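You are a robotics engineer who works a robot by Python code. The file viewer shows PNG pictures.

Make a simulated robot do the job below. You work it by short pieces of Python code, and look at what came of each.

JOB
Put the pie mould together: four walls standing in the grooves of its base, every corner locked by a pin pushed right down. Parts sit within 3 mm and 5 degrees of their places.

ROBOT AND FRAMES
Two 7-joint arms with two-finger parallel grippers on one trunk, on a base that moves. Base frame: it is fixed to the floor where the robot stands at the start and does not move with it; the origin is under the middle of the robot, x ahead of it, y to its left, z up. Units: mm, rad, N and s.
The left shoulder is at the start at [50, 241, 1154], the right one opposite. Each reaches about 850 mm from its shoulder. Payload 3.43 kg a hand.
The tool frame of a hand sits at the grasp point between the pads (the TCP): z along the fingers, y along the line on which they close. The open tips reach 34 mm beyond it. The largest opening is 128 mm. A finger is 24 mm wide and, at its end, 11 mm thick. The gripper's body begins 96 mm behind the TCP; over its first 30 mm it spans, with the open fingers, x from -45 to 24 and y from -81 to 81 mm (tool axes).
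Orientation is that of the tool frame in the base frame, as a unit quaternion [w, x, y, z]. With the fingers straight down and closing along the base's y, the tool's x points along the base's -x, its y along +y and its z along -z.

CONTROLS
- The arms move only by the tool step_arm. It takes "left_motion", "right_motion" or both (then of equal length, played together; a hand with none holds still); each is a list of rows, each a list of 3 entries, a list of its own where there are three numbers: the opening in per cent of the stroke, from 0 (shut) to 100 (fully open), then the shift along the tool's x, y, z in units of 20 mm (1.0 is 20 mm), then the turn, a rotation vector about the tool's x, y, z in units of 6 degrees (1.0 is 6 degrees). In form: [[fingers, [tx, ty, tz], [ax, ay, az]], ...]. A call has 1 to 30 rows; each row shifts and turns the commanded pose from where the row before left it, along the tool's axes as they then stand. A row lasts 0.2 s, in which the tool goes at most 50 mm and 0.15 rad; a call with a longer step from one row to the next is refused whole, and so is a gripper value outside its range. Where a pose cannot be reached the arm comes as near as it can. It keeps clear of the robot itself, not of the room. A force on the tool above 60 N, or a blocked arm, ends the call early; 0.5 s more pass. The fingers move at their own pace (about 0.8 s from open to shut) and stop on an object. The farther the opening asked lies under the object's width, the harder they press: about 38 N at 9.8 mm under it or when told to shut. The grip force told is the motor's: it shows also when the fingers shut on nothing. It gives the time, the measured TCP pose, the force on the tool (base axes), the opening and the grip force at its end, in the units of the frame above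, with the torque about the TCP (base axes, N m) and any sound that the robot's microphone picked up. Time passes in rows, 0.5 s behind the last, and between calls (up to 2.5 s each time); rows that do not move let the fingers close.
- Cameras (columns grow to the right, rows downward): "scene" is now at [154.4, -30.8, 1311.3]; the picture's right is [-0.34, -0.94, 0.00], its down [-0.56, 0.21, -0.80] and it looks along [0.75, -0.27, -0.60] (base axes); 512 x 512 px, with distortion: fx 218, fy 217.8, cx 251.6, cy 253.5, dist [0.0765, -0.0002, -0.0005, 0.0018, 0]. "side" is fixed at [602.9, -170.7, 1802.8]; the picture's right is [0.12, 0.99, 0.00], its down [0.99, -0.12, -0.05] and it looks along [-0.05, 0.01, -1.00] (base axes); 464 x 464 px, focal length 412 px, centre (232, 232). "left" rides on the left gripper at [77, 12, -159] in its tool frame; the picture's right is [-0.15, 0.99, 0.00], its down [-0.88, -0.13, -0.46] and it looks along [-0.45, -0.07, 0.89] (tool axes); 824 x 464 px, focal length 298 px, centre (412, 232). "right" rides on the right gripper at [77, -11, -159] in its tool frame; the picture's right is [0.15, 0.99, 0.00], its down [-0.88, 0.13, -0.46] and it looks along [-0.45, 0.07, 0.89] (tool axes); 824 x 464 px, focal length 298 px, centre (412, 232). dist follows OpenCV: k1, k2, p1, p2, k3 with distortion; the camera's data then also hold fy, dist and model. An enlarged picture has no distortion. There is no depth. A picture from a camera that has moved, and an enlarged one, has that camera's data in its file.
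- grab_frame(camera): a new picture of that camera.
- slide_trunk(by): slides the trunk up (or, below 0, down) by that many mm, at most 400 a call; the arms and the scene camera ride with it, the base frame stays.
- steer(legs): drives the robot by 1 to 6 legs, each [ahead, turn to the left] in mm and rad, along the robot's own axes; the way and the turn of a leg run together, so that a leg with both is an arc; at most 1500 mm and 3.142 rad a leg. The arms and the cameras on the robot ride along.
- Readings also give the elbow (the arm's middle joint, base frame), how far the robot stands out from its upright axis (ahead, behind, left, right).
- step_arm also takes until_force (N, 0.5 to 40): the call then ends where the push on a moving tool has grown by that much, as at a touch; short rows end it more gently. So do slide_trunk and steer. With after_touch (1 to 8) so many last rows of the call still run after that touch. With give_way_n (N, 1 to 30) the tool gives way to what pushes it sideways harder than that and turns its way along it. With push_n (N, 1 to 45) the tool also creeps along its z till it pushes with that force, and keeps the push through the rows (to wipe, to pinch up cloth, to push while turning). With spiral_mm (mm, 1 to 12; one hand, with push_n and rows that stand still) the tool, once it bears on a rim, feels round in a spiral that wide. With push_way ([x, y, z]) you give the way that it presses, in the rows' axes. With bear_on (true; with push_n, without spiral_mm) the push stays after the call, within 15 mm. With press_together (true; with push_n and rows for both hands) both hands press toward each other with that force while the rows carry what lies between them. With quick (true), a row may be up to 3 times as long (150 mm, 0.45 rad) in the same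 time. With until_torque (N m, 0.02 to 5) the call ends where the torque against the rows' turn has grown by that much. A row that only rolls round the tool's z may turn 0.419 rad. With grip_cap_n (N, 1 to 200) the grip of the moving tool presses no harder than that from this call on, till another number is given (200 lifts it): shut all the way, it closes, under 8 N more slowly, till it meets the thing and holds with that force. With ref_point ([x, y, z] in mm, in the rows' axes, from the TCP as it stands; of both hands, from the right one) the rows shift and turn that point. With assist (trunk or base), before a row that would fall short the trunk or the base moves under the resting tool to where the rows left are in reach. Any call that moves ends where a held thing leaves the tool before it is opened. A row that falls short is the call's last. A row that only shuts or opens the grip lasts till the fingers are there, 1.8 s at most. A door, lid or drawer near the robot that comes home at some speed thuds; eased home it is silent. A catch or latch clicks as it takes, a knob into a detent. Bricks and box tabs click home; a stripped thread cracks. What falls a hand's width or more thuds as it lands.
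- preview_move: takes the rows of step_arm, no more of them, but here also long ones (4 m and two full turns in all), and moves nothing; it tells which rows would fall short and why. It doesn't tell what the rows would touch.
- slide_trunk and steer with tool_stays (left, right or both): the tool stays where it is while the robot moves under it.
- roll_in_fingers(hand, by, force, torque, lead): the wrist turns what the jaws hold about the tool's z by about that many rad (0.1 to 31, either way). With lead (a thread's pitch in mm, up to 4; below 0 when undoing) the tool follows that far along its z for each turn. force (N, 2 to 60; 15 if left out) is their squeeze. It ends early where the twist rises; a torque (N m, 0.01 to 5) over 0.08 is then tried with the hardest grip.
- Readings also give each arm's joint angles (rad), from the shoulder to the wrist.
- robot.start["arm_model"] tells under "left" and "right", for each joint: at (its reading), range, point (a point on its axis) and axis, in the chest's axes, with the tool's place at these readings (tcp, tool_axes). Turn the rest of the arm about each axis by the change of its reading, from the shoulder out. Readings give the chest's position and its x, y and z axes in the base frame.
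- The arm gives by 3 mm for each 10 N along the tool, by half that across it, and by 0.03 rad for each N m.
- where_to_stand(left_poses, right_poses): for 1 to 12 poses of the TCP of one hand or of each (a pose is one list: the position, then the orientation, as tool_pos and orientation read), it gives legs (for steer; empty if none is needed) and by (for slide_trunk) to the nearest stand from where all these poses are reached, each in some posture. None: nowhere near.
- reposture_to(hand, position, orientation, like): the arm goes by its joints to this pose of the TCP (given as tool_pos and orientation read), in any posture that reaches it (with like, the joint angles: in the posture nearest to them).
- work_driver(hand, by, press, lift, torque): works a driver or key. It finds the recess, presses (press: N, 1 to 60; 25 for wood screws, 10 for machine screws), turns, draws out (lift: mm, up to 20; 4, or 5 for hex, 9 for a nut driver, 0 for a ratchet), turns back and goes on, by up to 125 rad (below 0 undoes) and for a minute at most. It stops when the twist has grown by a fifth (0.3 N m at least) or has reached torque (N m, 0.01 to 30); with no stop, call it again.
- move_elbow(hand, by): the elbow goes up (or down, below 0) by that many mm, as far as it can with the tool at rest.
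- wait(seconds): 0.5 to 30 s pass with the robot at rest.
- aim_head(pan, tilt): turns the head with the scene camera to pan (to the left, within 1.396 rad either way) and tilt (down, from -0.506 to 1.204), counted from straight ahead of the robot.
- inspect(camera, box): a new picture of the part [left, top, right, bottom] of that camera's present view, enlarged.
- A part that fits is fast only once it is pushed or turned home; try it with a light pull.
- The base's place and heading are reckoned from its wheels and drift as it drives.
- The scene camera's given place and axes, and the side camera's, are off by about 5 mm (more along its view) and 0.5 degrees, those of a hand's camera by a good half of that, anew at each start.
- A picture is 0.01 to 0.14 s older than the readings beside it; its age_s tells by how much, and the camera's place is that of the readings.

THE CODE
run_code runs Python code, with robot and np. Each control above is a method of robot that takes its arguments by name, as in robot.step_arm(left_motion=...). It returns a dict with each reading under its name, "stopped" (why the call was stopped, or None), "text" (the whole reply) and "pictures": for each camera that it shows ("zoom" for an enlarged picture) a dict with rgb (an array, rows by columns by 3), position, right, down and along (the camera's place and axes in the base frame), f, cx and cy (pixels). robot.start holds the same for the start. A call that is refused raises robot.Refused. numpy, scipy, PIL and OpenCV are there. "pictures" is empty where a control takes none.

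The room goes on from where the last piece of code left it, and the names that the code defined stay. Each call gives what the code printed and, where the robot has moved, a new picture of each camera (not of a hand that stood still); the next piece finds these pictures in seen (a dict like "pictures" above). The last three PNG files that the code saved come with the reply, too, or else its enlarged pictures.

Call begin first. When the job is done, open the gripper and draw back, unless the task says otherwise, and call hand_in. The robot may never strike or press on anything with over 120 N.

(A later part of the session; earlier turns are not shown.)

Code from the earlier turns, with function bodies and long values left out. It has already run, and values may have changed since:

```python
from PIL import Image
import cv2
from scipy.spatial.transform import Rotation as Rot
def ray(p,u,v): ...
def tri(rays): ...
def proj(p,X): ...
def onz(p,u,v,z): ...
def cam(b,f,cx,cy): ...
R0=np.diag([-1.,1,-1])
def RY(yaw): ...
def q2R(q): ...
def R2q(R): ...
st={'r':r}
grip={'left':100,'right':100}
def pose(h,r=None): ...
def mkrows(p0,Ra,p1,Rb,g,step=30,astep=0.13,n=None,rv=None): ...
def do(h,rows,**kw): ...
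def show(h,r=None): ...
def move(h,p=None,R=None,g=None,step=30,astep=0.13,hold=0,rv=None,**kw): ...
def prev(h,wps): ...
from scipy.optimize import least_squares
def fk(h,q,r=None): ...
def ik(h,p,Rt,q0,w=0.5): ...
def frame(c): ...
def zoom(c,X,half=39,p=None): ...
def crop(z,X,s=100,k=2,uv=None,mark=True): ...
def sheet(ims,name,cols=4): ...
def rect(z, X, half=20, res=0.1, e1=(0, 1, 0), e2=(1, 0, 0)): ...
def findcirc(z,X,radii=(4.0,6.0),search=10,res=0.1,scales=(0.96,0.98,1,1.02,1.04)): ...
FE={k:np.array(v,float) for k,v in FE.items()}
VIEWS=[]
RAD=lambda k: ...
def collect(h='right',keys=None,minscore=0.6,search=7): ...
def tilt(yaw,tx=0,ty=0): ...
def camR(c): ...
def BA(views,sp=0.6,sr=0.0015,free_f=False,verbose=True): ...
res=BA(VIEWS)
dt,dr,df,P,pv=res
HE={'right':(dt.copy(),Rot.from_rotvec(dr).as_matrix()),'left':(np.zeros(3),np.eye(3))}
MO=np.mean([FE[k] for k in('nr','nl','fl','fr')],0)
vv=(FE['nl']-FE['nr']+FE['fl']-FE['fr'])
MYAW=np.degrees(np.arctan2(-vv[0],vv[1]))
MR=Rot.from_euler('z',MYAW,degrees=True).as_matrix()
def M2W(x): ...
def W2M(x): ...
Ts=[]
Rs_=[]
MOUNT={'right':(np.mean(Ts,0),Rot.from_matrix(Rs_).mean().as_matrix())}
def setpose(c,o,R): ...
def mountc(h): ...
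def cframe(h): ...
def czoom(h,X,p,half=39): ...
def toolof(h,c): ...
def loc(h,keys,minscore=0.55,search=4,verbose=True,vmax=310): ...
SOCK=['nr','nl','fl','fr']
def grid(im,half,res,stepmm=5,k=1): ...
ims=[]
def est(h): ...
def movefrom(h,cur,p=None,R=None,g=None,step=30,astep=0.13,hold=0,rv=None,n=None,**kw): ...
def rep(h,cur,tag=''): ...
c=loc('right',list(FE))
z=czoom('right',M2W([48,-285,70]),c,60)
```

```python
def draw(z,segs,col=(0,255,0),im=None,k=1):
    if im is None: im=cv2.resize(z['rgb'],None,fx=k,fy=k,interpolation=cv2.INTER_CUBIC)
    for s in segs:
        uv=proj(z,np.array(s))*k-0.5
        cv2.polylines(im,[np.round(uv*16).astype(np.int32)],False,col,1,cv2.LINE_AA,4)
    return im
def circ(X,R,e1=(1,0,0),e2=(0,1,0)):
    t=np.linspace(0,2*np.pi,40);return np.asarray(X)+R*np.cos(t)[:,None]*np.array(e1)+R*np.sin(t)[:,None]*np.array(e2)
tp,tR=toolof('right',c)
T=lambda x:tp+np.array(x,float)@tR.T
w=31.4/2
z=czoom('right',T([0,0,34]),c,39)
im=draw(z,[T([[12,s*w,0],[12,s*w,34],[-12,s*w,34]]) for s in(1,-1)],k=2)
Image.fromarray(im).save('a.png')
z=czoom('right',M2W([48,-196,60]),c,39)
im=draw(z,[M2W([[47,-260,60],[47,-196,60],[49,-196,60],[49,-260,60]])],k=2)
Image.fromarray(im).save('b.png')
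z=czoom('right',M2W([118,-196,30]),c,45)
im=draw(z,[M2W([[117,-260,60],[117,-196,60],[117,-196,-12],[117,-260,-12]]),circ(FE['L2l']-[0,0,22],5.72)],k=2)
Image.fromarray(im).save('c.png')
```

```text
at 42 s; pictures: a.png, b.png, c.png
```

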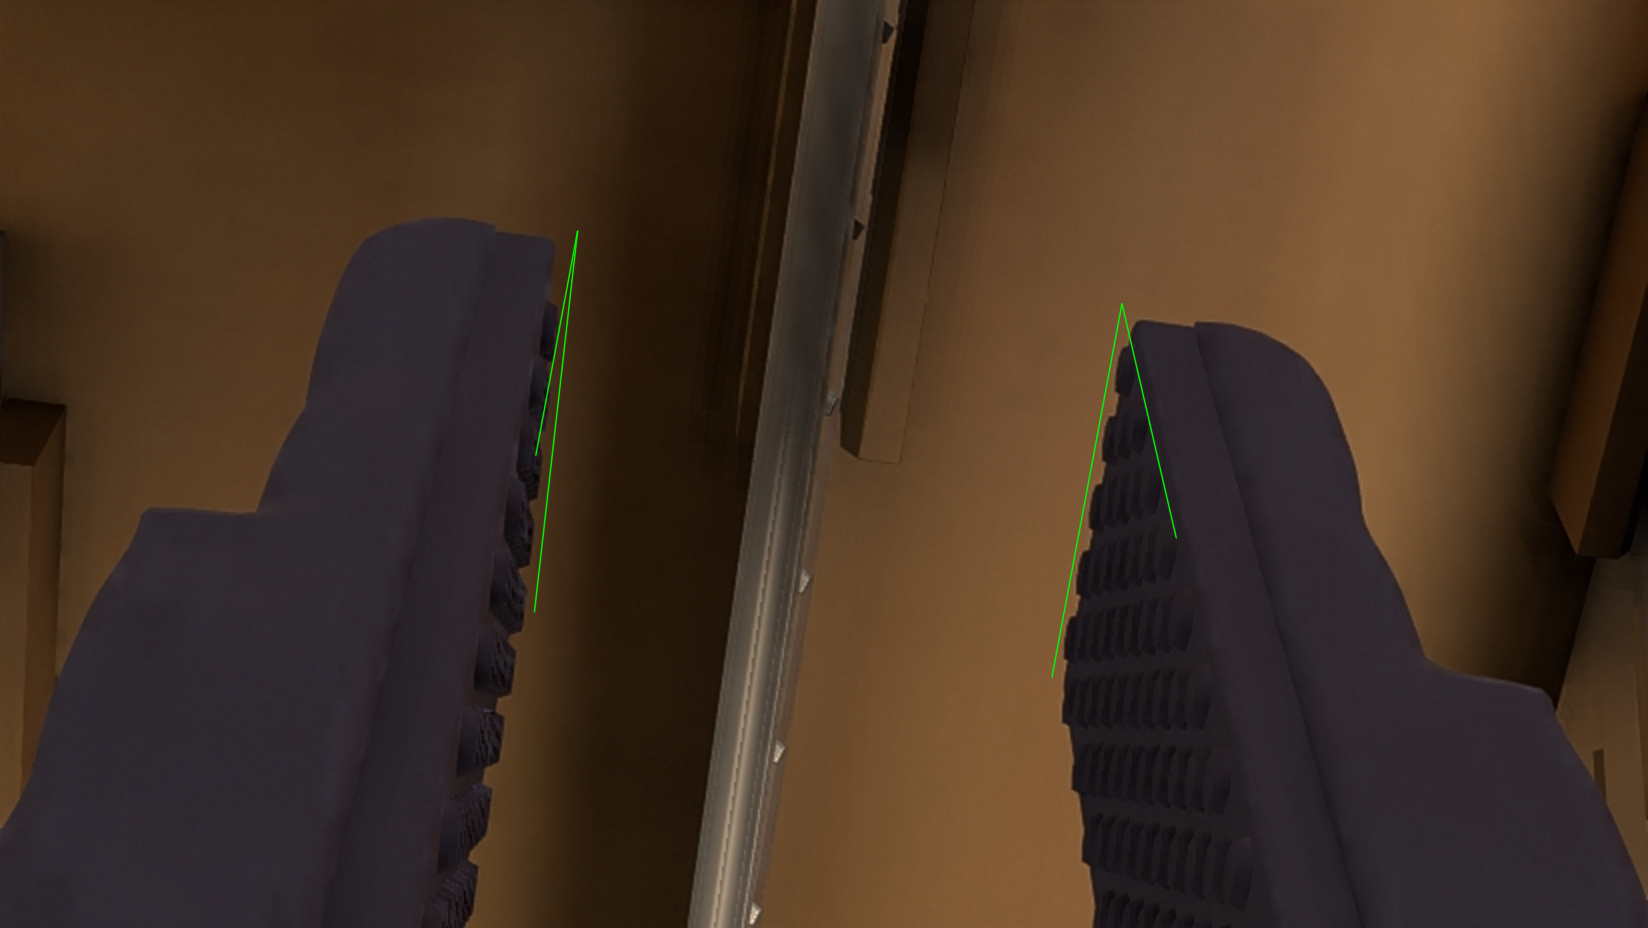

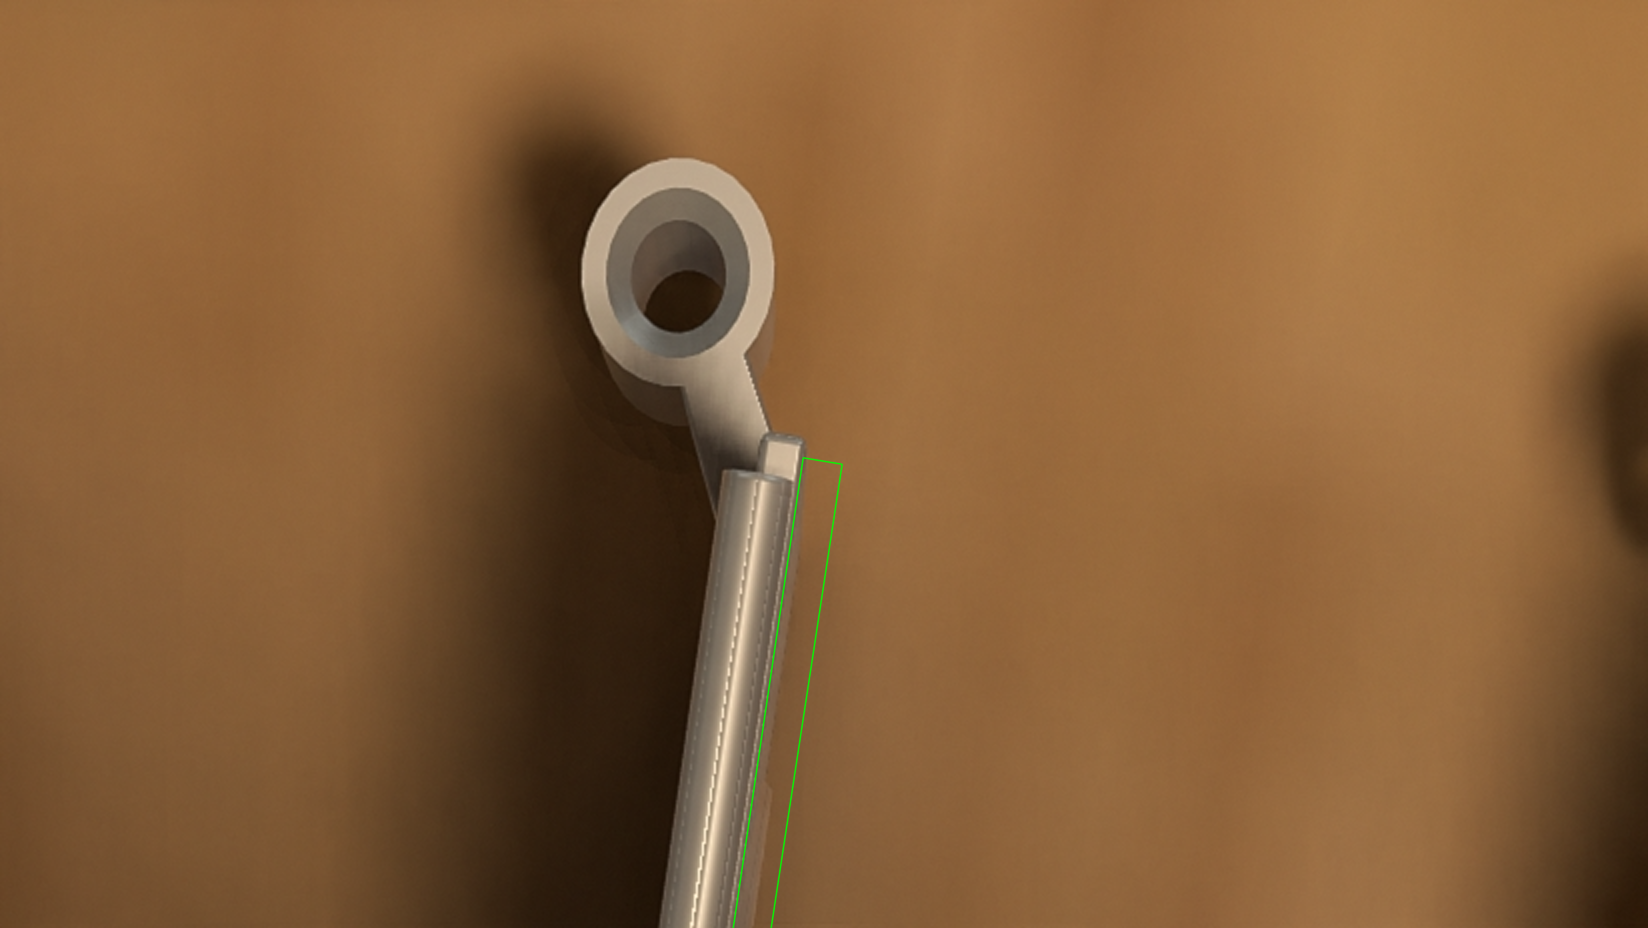

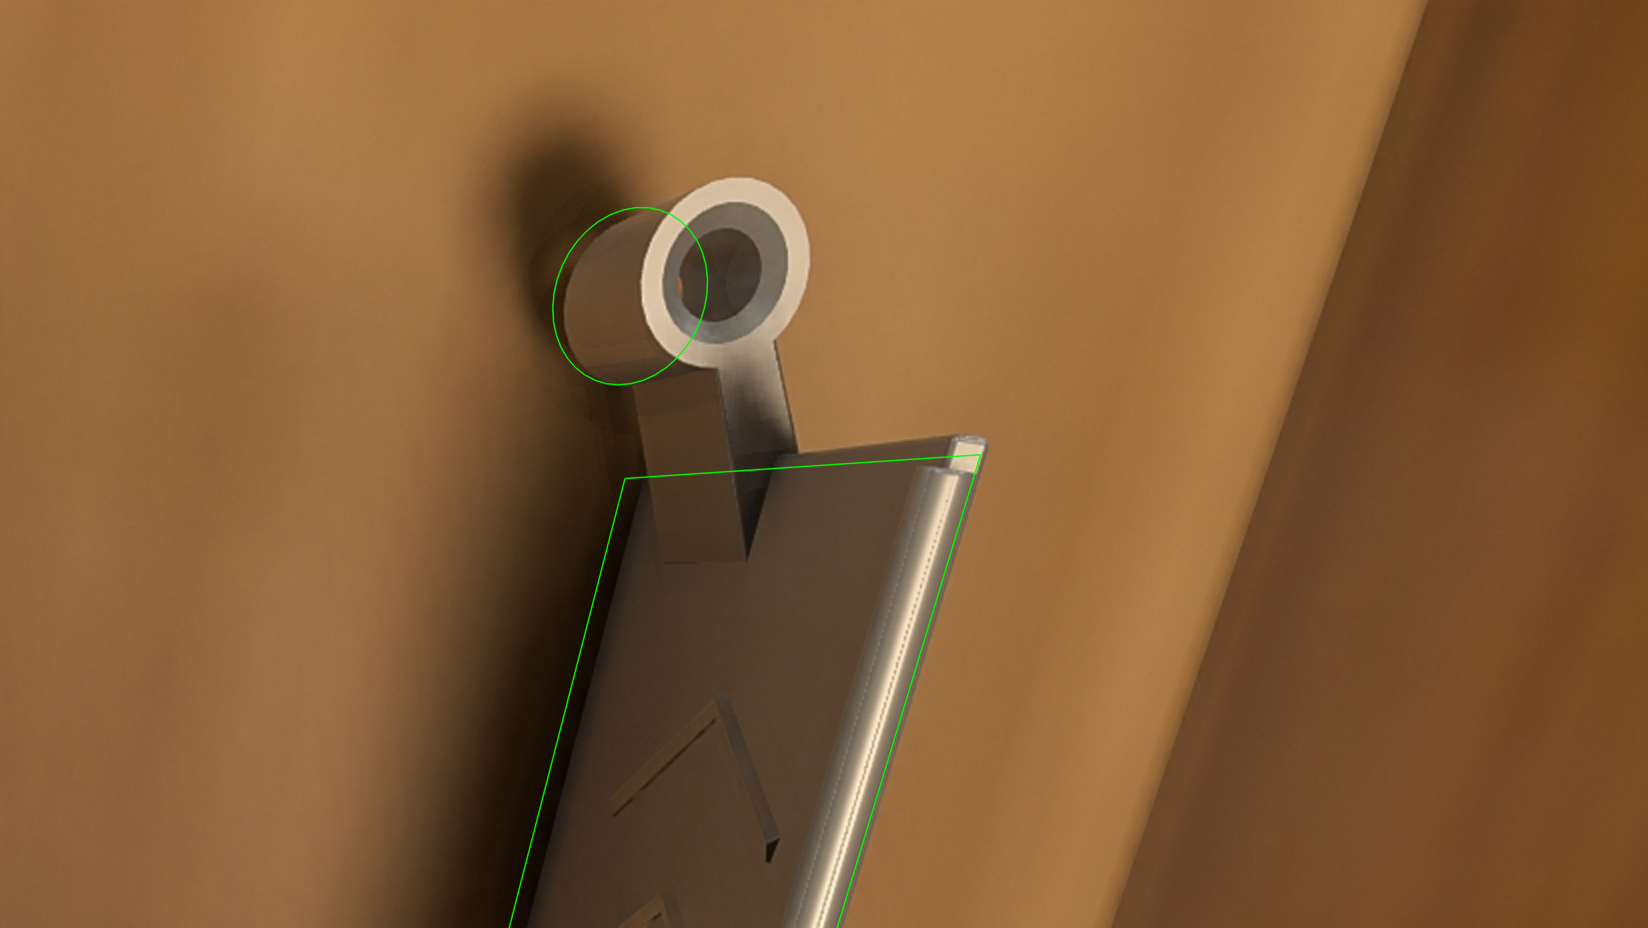

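```python
cur=toolof('right',c)
movefrom('right',cur,M2W([49.2,-290,66]),-90+MYAW,step=12,hold=2,until_force=6)
c=loc('right',list(FE));cur=toolof('right',c);rep('right',cur)
```

```text
loc {'L1l': 0.81, 'L2l': 0.91} d [-0.34 -0.13 -0.2 ] [-0.01  0.01  0.05] res [-0.    0.02 -0.01 -0.02]
 M [  49.37 -288.54   65.8 ] yaw -90.02 z-axis lean(u,v) deg [-0.13 -0.36] F [0.33, 0.02, -0.28] T [0.0, 0.01, 0.02] w 31.4 0.0
at 44 s; pictures: scene, right, side, 198_zoom.png, 199_zoom.png, 200_zoom.png
```

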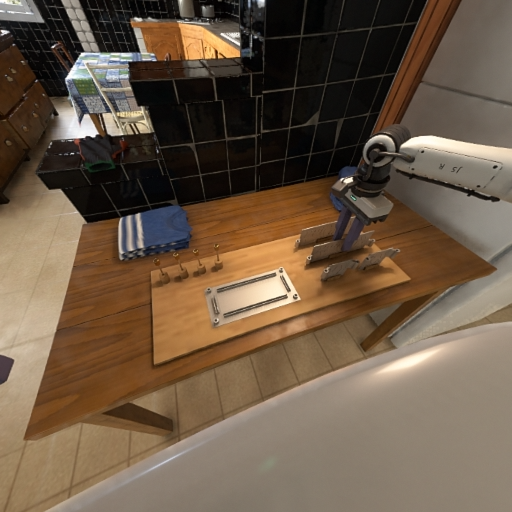

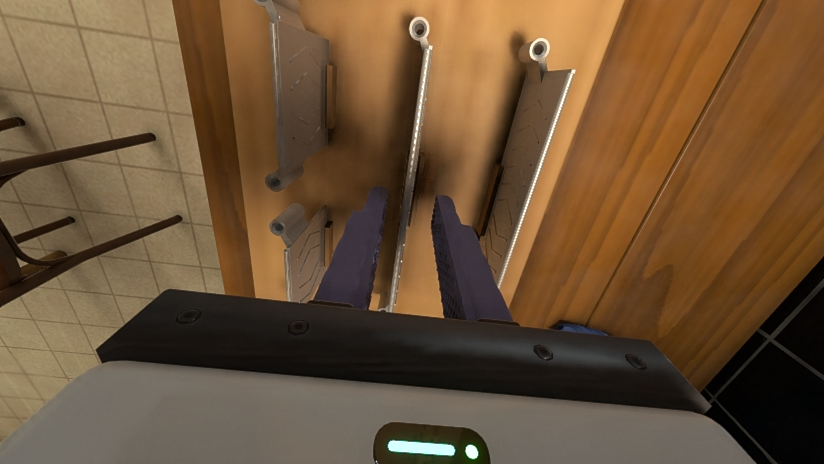

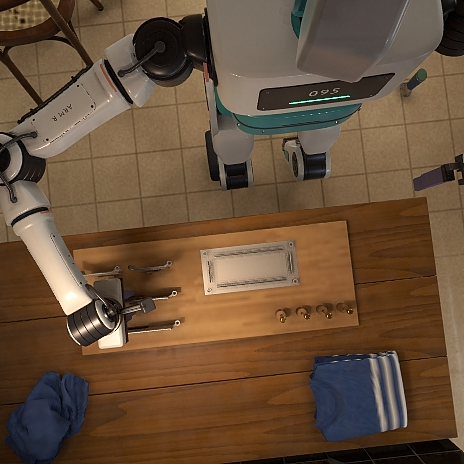

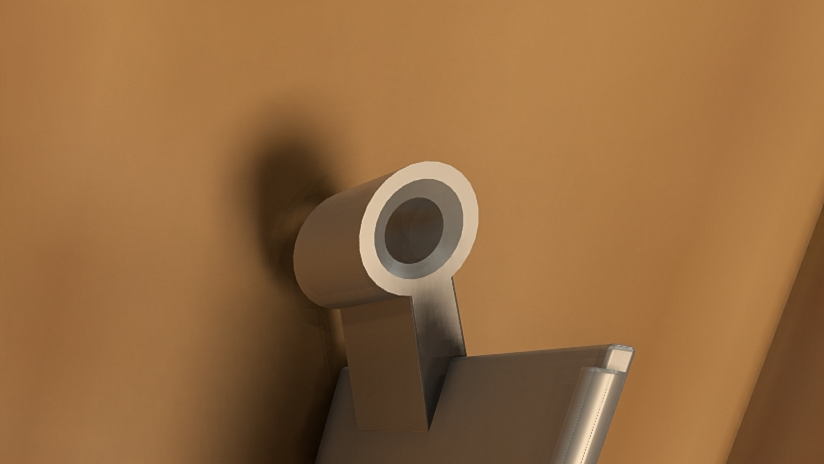

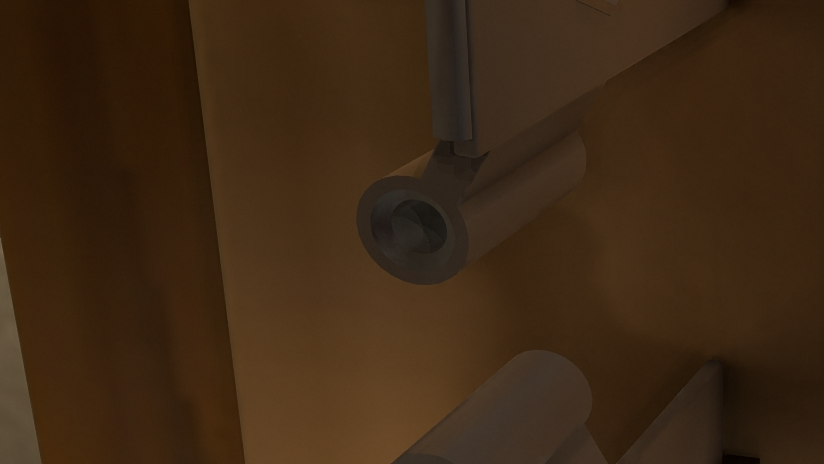

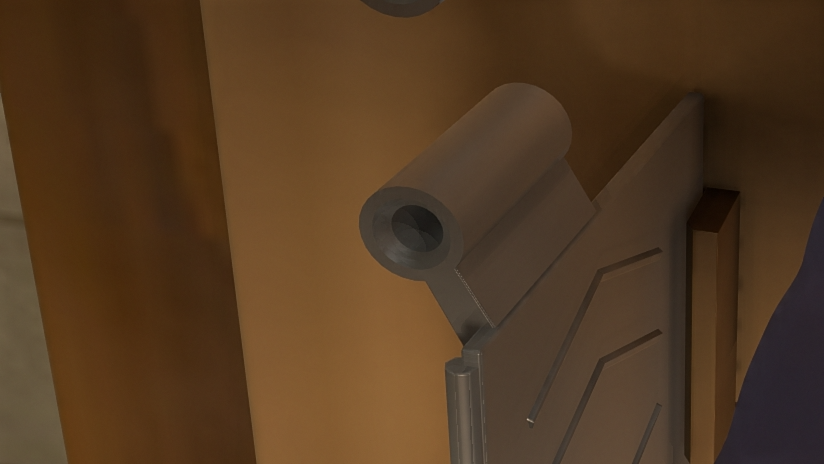

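```python
def setgrip(h,g,n=4,**kw):
    grip[h]=g;return do(h,[[g,[0,0,0],[0,0,0]]]*n,**kw)
def blank(): Image.new('RGB',(8,8)).save('a.png')
setgrip('right',10,2);setgrip('right',0,5)
c=loc('right',['L2l','S1r','S2l'],minscore=0.4);cur=toolof('right',c);rep('right',cur)
z=czoom('right',FE['L1l'],c);Y,s,sc,vis=findcirc(z,FE['L1l'],RAD('L1l'),5,scales=(0.98,1,1.02));print(W2M(Y),s,sc)
Image.fromarray(z['rgb']).save('a.png')
z=czoom('right',cur[0]+[0,0,-20],c,60);Image.fromarray(z['rgb']).save('b.png')
```

```text
loc {'L2l': 0.91, 'S1r': 0.43} d [ 0.42  0.29 -0.09] [ 0.01 -0.01  0.01] res [ 0.   -0.01  0.01  0.  ]
 M [  49.48 -289.07   65.51] yaw -89.91 z-axis lean(u,v) deg [0.29 0.11] F [0.61, 0.21, 0.15] T [-0.01, -0.08, 0.1] w 1.6 38.1
[  41.49 -185.21   23.59] 0.8643436431884766 0.98
at 47 s; pictures: scene, right, side, a.png, b.png
```

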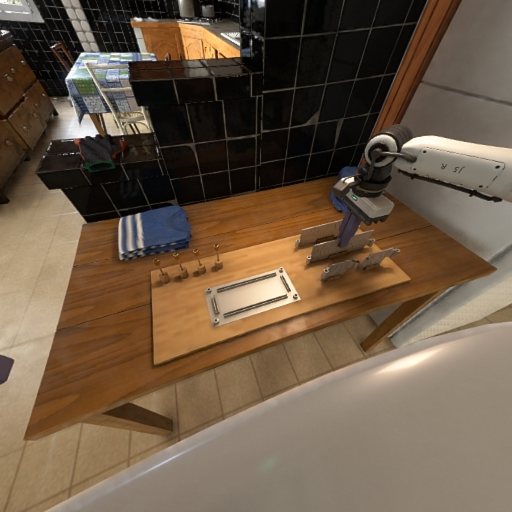

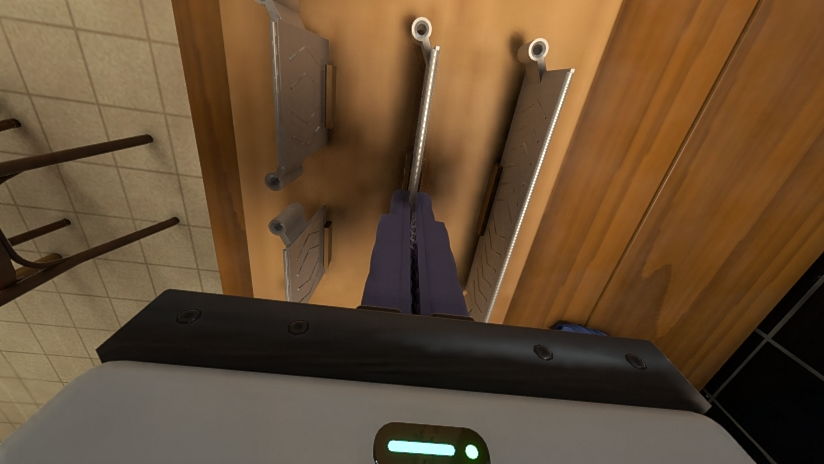

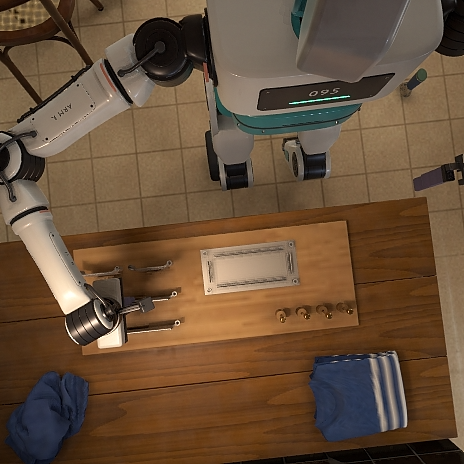

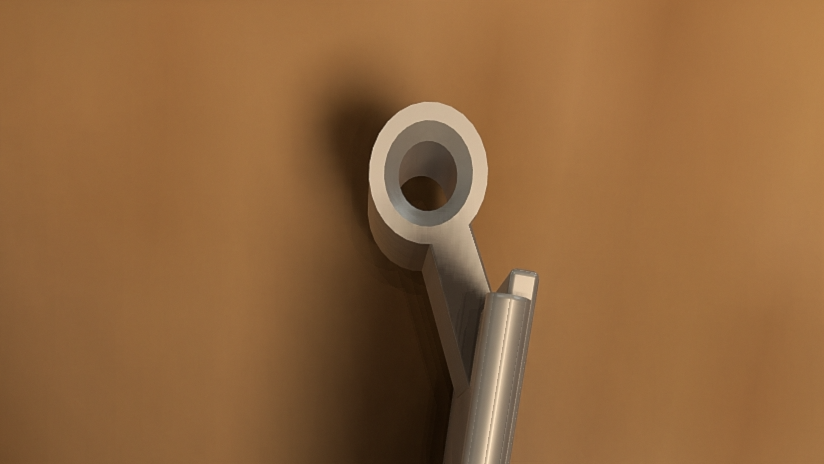

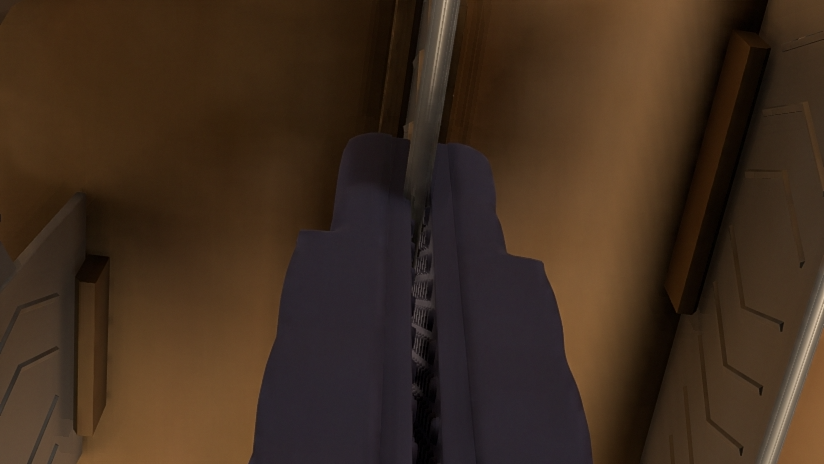

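```python
KT=cur[1].T@(Y-cur[0]);print('knuckle in tool',KT)
def held(h,c,KT,k='L1l',search=3):
    tp,tR=toolof(h,c);X=tp+tR@KT;z=czoom(h,X,c);Y,s,sc,vis=findcirc(z,X,RAD(k),search,scales=(0.98,1,1.02))
    print(' held: tool',tR.T@(Y-tp),'M',W2M(Y),round(s,2),sc);return Y,z
r=movefrom('right',cur,cur[0]+[0,0,25],None,step=5,until_force=10);show('right')
if not r['stopped']:
    cur=est('right');movefrom('right',cur,M2W([49,-289,160]),-90+MYAW,step=20)
    cur=est('right');movefrom('right',cur,M2W([-37,1.1,160]),-90+MYAW,step=25)
    cur=est('right');movefrom('right',cur,M2W([-37,1.1,105]),-90+MYAW,step=15,hold=3)
    c=loc('right',SOCK+['L2l','S1l']);cur=toolof('right',c);rep('right',cur)
    Y,z=held('right',c,KT);Image.fromarray(z['rgb']).save('a.png')
```

```text
knuckle in tool [103.79  -8.04  42.09]
right t 47.9 p [ 691.8 -424.   899. ] yaw/ty/tx [-91.13  -0.08   0.08] F [1.1, 0.1, -1.3] T [0.0, 0.03, -0.01] w 1.5 gf 37.8
 loc {'fl': 0.86, 'fr': 0.94} d [0.43 0.07 0.66] [-0.02 -0.04  0.01] res [ 0.   -0.01  0.    0.02]
 M [-35.59   1.86 105.43] yaw -90.10 z-axis lean(u,v) deg [ 0.36 -0.16] F [0.34, -0.16, -1.3] T [0.01, -0.03, -0.03] w 1.6 37.7
 held: tool [103.79  -7.93  42.09] M [-43.07 105.55  63.01] 0.64 0.98
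at 54 s; pictures: scene, right, side, a.png
```

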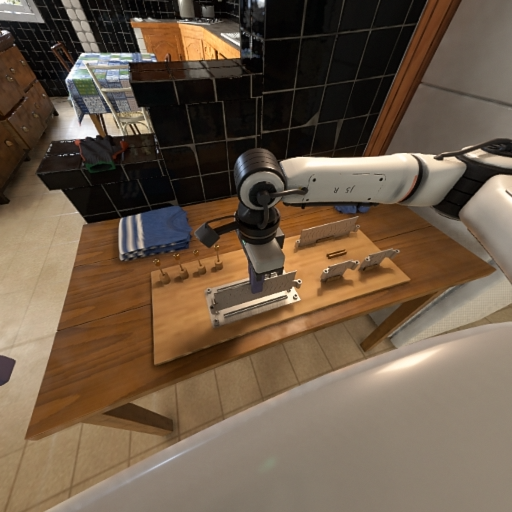

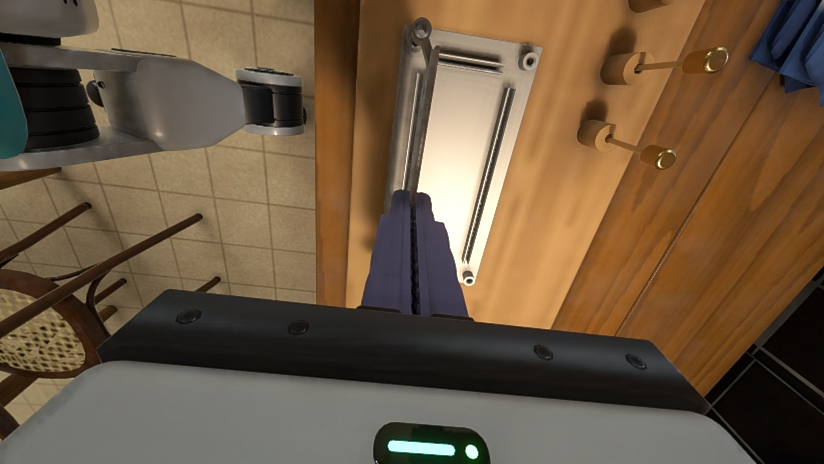

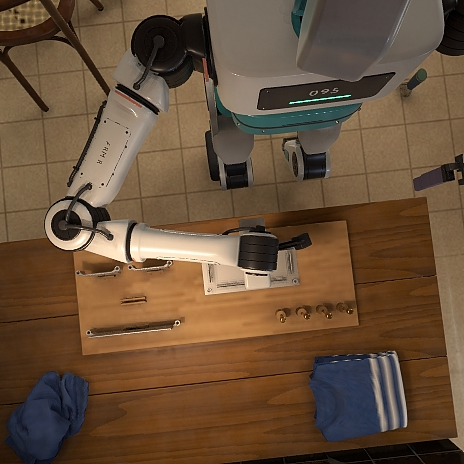

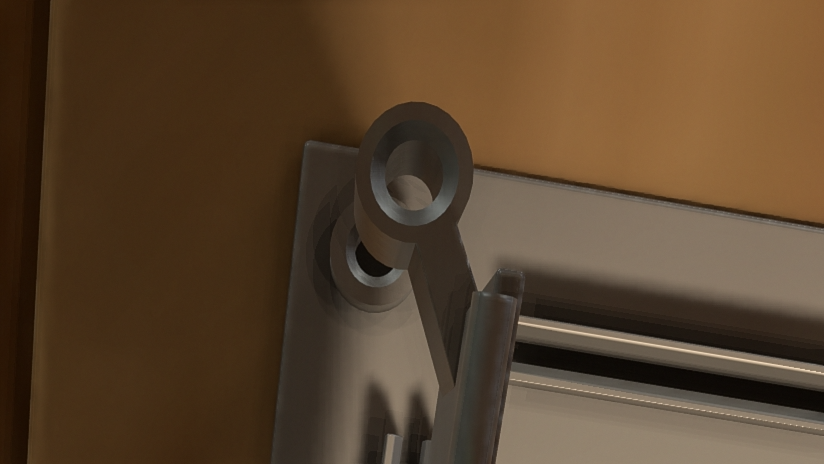

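```python
def servo(h,keys,KT,target,yaw,tol=0.2,it=5,step=8,k='L1l',pts=None,minscore=0.55,R=None,**kw):
    # bring the tool-fixed point KT to the world point target with this yaw
    Rt=RY(yaw+MYAW) if R is None else R
    for i in range(it+1):
        c=loc(h,keys,verbose=False,minscore=minscore);cur=toolof(h,c);X=cur[0]+cur[1]@KT
        e=target-X;ea=np.degrees(Rot.from_matrix(Rt@cur[1].T).as_rotvec())
        rep(h,cur,' it%d err %s ang %s'%(i,MR.T@e,ea))
        if (np.linalg.norm(e[:2])<tol and abs(e[2])<1 and abs(ea[2])<0.12 and np.abs(ea[:2]).max()<0.4) or i==it:break
        r=movefrom(h,cur,target-Rt@KT,Rt,step=step,hold=3,**kw)
        if r['stopped']:break
    return c,cur
c,cur=servo('right',SOCK,KT,M2W([-45,105,39]),-90,until_force=5)
Y,z=held('right',c,KT);Image.fromarray(z['rgb']).save('a.png')
z=robot.inspect(camera='scene',box=[205,255,305,335])['pictures']['zoom'];Image.fromarray(z['rgb']).resize((1024,int(1024*z['rgb'].shape[0]/z['rgb'].shape[1])),Image.LANCZOS).save('b.png')
```

```text
it0 err [ -1.82  -0.55 -24.01] ang [0.16 0.36 0.1 ] M [-35.59   1.86 105.43] yaw -90.10 z-axis lean(u,v) deg [ 0.36 -0.16] F [0.34, -0.16, -1.3] T [0.01, -0.03, -0.03] w 1.6 37.7
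 it1 err [-0.99  1.2   0.22] ang [-0.07 -0.28  0.04] M [-35.84  -0.04  80.71] yaw -90.04 z-axis lean(u,v) deg [-0.28  0.06] F [-0.19, 0.28, -0.97] T [0.02, -0.03, -0.02] w 1.6 38.3
 it2 err [-0.73 -0.71 -0.41] ang [0.13 0.3  0.01] M [-36.46   2.01  81.75] yaw -90.01 z-axis lean(u,v) deg [ 0.3  -0.12] F [0.08, -0.22, -1.17] T [-0.02, -0.01, -0.02] w 1.6 37.8
 it3 err [0.75 0.06 0.25] ang [-0.12 -0.31 -0.01] M [-37.47   1.07  80.58] yaw -90.00 z-axis lean(u,v) deg [-0.31  0.11] F [-0.03, -0.13, -1.25] T [0.0, 0.03, 0.01] w 1.6 38.7
 it4 err [-0.45  0.31  0.15] ang [ 0.11  0.22 -0.  ] M [-36.67   0.98  81.17] yaw -90.00 z-axis lean(u,v) deg [ 0.22 -0.11] F [0.31, 0.17, -1.36] T [0.01, 0.01, -0.06] w 1.6 37.8
 it5 err [ 0.34 -1.25  0.21] ang [-0.06 -0.29  0.  ] M [-37.09   2.42  80.73] yaw -90.00 z-axis lean(u,v) deg [-0.29  0.06] F [0.1, 0.08, -1.05] T [-0.02, 0.0, -0.03] w 1.6 38.0
 held: tool [103.79  -7.93  42.08] M [-45.22 106.25  38.79] 0.63 0.98
at 59 s; pictures: scene, right, side, a.png, b.png
```

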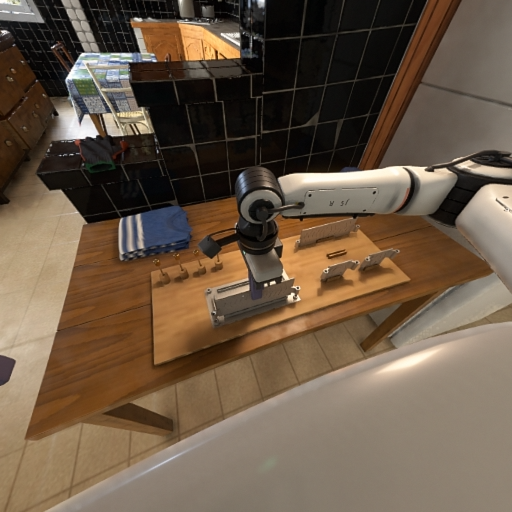

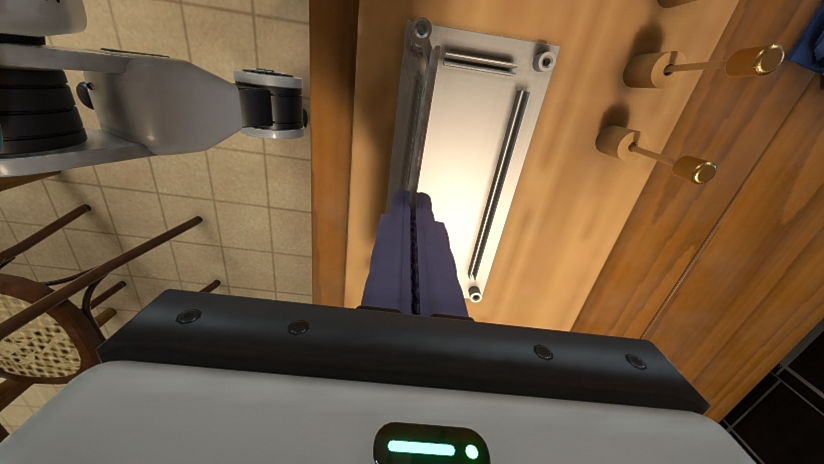

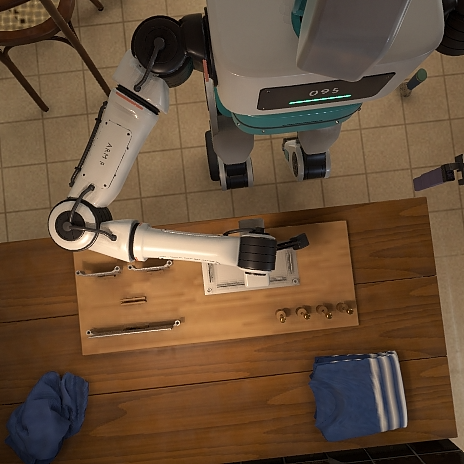

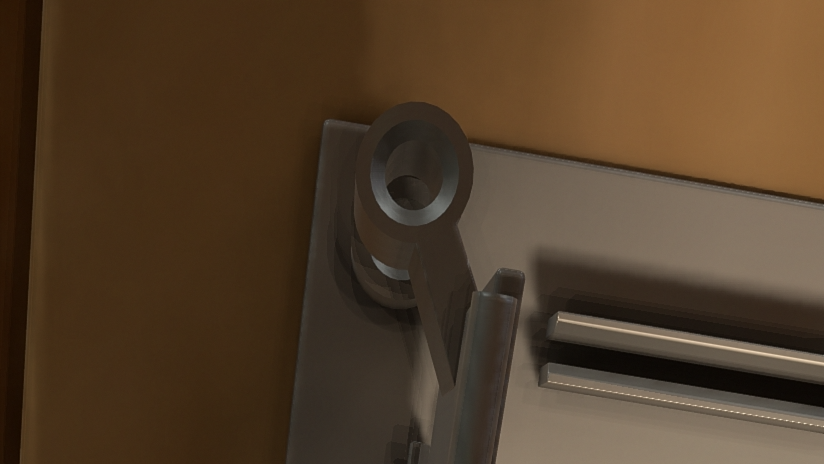

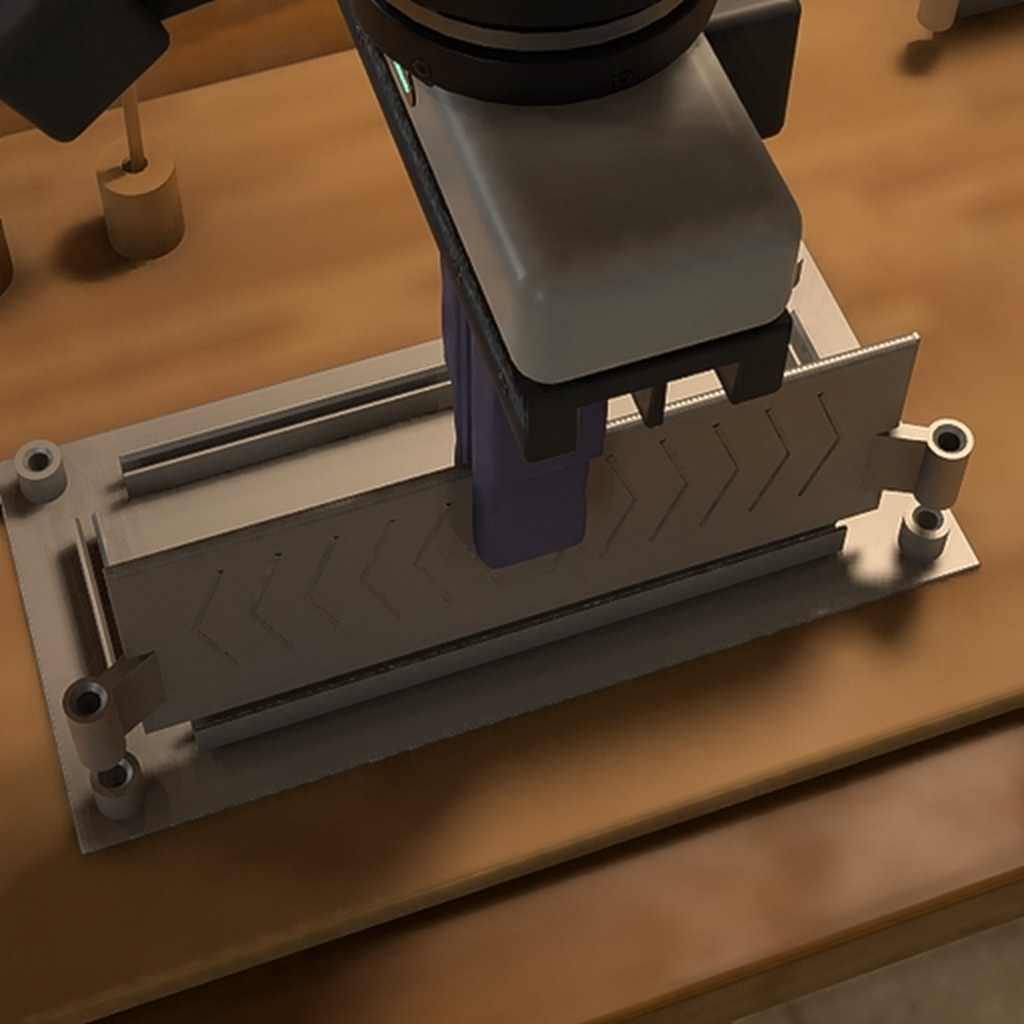

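```python
def nudge(h,dM,R=None,hold=3,n=1,**kw):
    R=pose(h)[1] if R is None else R
    d=R.T@(MR@np.array(dM,float))/20/n
    return do(h,[[grip[h],list(map(float,d)),[0,0,0]]]*n+[[grip[h],[0,0,0],[0,0,0]]]*hold,**kw)
def kn():
    c=loc('right',SOCK,verbose=False);cur=toolof('right',c);return W2M(cur[0]+cur[1]@KT),cur
for d in ([0,0,0],[0,-0.4,0],[0,-0.4,0],[0,-0.4,0],[0,0,0],[0.3,0,0],[0.3,0,0],[-0.3,0,0]):
    nudge('right',d);X,cur=kn();rep('right',cur,'%s -> %s'%(d,X));print('     ',st['r']['right_joint angles'],st['r']['chest position'])
blank()
```

```text
[0, 0, 0] -> [-45.22 106.05  38.81] M [-37.01   2.22  80.75] yaw -90.02 z-axis lean(u,v) deg [-0.28  0.05] F [-0.15, -0.35, -0.93] T [0.0, 0.01, 0.0] w 1.6 38.0
      [1.372, 0.677, -1.464, 2.035, -1.714, 1.623, -0.204] [226.6, 0.7, 1159.2]
[0, -0.4, 0] -> [-45.23 106.07  38.81] M [-37.01   2.24  80.75] yaw -90.02 z-axis lean(u,v) deg [-0.28  0.05] F [0.18, 0.06, -0.99] T [-0.01, -0.05, 0.02] w 1.6 38.1
      [1.372, 0.677, -1.464, 2.035, -1.714, 1.623, -0.204] [226.6, 0.7, 1159.2]
[0, -0.4, 0] -> [-44.48 104.65  39.31] M [-36.35   0.8   81.25] yaw -90.03 z-axis lean(u,v) deg [-0.2   0.06] F [-0.09, -0.35, -0.81] T [0.0, 0.0, 0.02] w 1.6 37.6
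      [1.372, 0.682, -1.463, 2.033, -1.712, 1.623, -0.209] [226.6, 0.7, 1159.2]
[0, -0.4, 0] -> [-44.62 104.71  39.11] M [-36.38   0.87  81.04] yaw -90.01 z-axis lean(u,v) deg [-0.29  0.06] F [-0.01, -0.18, -1.01] T [-0.01, -0.01, 0.0] w 1.6 37.5
      [1.372, 0.682, -1.463, 2.033, -1.712, 1.623, -0.209] [226.6, 0.7, 1159.2]
[0, 0, 0] -> [-44.57 104.71  39.14] M [-36.34   0.87  81.08] yaw -90.01 z-axis lean(u,v) deg [-0.28  0.06] F [0.18, 0.0, -1.1] T [0.0, 0.03, 0.03] w 1.6 38.2
      [1.372, 0.682, -1.463, 2.033, -1.712, 1.623, -0.209] [226.6, 0.7, 1159.2]
[0.3, 0, 0] -> [-44.54 104.71  39.82] M [-36.32   0.87  81.75] yaw -90.01 z-axis lean(u,v) deg [-0.28  0.06] F [0.31, 0.45, -0.87] T [0.0, 0.04, 0.01] w 1.6 38.7
      [1.374, 0.682, -1.463, 2.033, -1.71, 1.625, -0.208] [226.6, 0.7, 1159.2]
[0.3, 0, 0] -> [-43.96 104.48  39.29] M [-35.74   0.65  81.23] yaw -90.02 z-axis lean(u,v) deg [-0.28  0.06] F [-0.03, 0.15, -1.18] T [0.01, -0.01, 0.02] w 1.6 37.8
      [1.372, 0.682, -1.463, 2.032, -1.712, 1.623, -0.211] [226.6, 0.7, 1159.2]
[-0.3, 0, 0] -> [-44.94 104.88  38.71] M [-36.74   1.08  80.74] yaw -90.03 z-axis lean(u,v) deg [-0.3   0.01] F [0.15, 0.12, -1.05] T [0.01, 0.01, 0.05] w 1.6 38.0
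      [1.372, 0.682, -1.464, 2.035, -1.712, 1.623, -0.208] [226.6, 0.7, 1159.2]
at 67 s; pictures: scene, side, a.png
```

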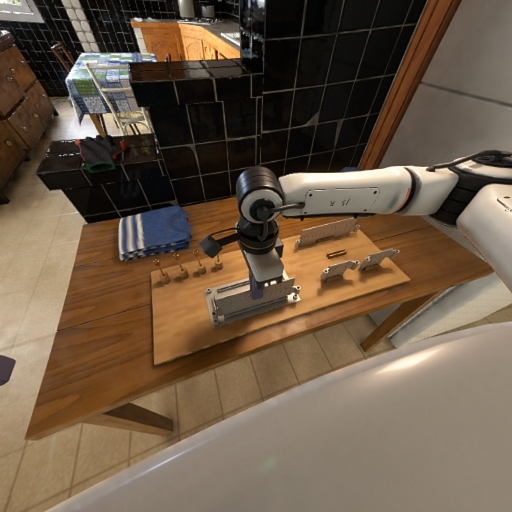

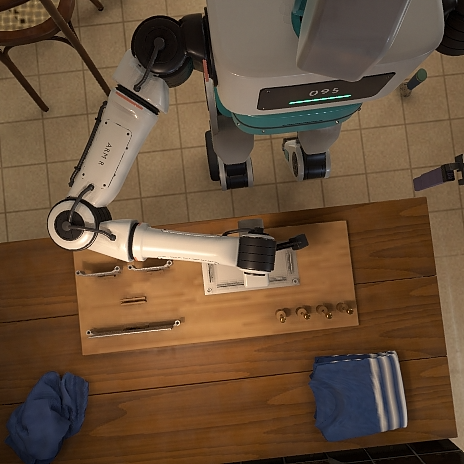

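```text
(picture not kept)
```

```python
r=nudge('right',[0,0,-8],R=cur[1],n=8,until_force=4)
X,cur=kn();rep('right',cur,'%s'%X)
if not r['stopped']:
    r=nudge('right',[0,0,-9],R=cur[1],n=12,hold=0,until_force=4)
    X,cur=kn();rep('right',cur,'%s'%X)
z=robot.inspect(camera='scene',box=[205,255,305,335])['pictures']['zoom'];Image.fromarray(z['rgb']).resize((1024,int(1024*z['rgb'].shape[0]/z['rgb'].shape[1])),Image.LANCZOS).save('b.png')
c=loc('right',SOCK);Y,z=held('right',c,KT);Image.fromarray(z['rgb']).save('a.png')
```

```text
[-44.7  105.07  31.12] M [-36.46   1.22  73.04] yaw -89.97 z-axis lean(u,v) deg [-0.19  0.08] F [0.28, 0.14, -0.75] T [0.02, -0.02, 0.0] w 1.4 38.1
STOPPED stopped in row 11 (right hand): the force on the tool changed by as much as was asked; the commanded pose now lies on the row's line, as far along as the tool got
[-44.9  103.98  25.73] M [-36.57   0.12  67.61] yaw -89.92 z-axis lean(u,v) deg [-0.21  0.1 ] F [0.8, 0.0, -0.4] T [0.05, -0.06, 0.05] w 1.4 37.7
 loc {'fl': 0.81, 'fr': 0.95} d [ 0.71  0.74 -0.19] [ 0.03 -0.01  0.04] res [ 0.   -0.    0.01 -0.01]
 held: tool [103.77  -8.05  42.09] M [-44.91 103.96  25.74] 0.63 1
at 72 s; pictures: scene, right, side, b.png, a.png
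```

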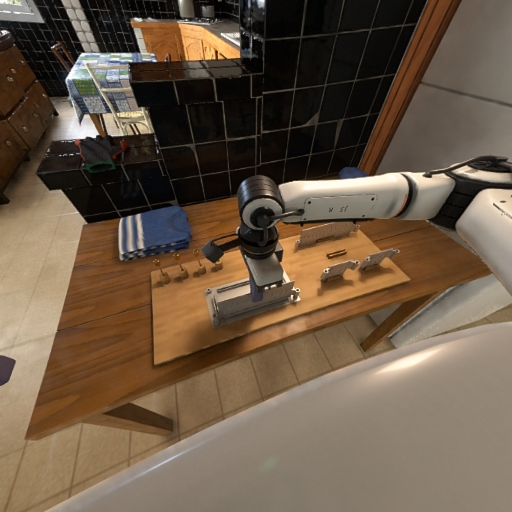

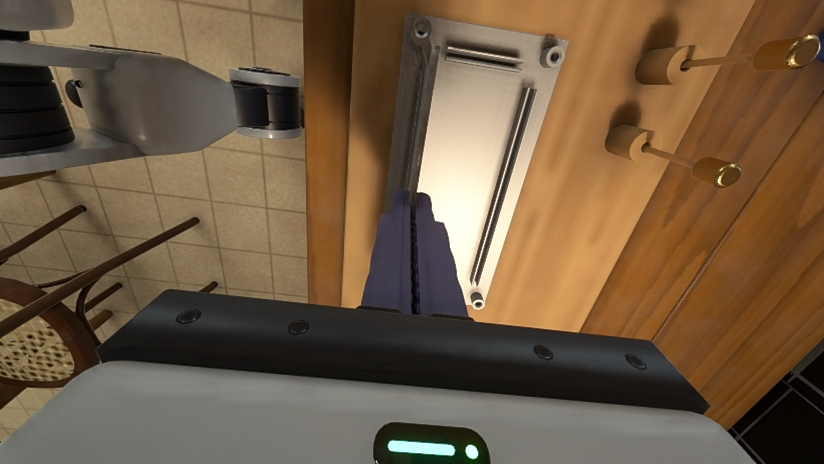

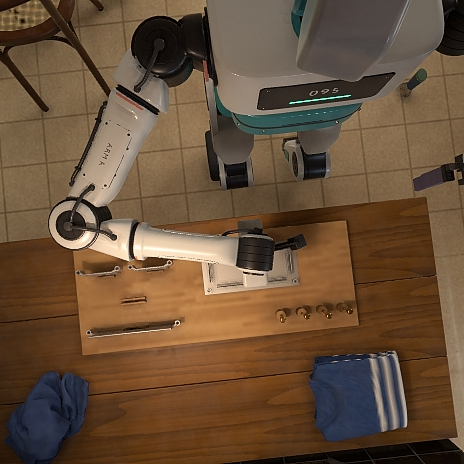

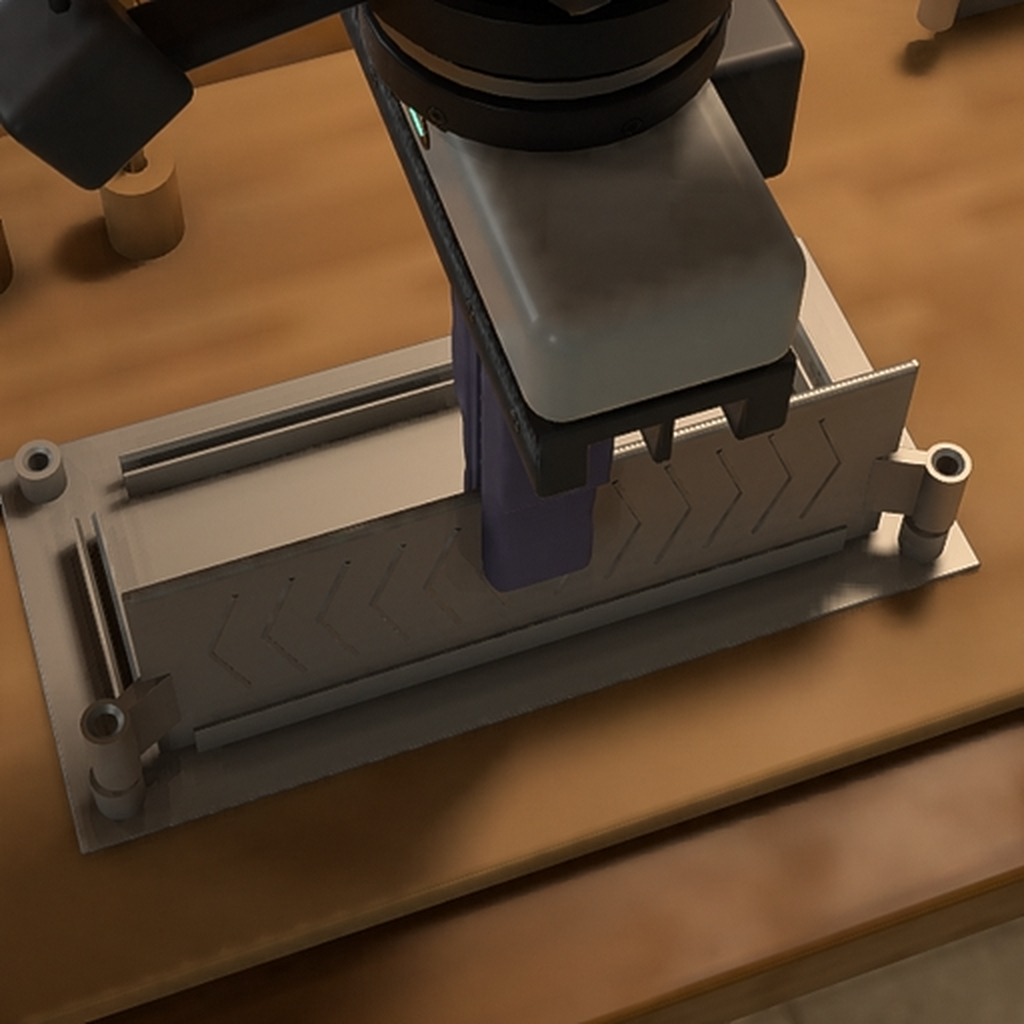

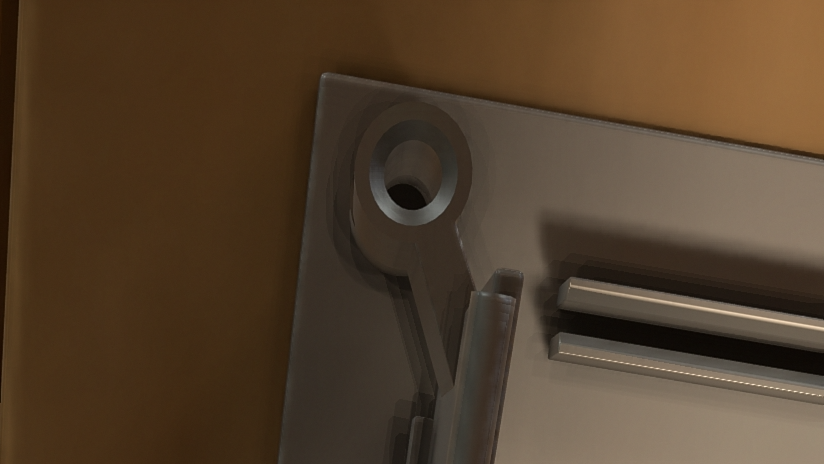

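```python
for i in range(6):
    X,cur=kn();e=105.0-X[1]
    if abs(e)<0.25:break
    nudge('right',[0,np.clip(e*0.6,-0.5,0.5),0],R=cur[1]);X,cur=kn();rep('right',cur,'%s'%X)
blank()
```

```text
[-44.88 103.99  25.74] M [-36.54   0.14  67.62] yaw -89.93 z-axis lean(u,v) deg [-0.22  0.1 ] F [0.14, -0.3, 0.64] T [0.03, 0.01, 0.08] w 1.4 38.1
[-44.57 105.1   25.57] M [-36.31   1.26  67.51] yaw -89.99 z-axis lean(u,v) deg [-0.26  0.06] F [0.12, -0.52, 0.07] T [0.04, 0.03, 0.04] w 1.4 38.0
at 73 s; pictures: scene, side, a.png
```

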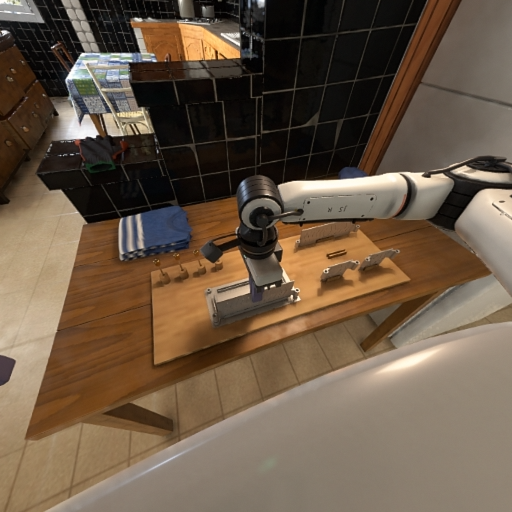

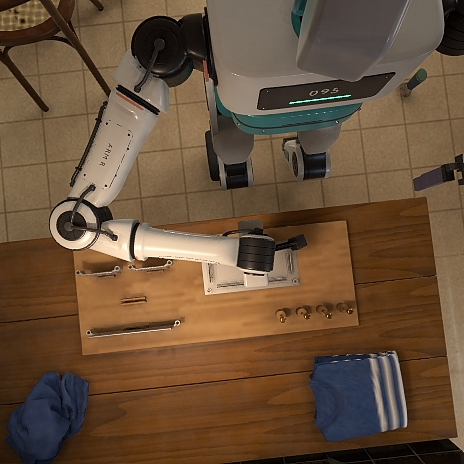

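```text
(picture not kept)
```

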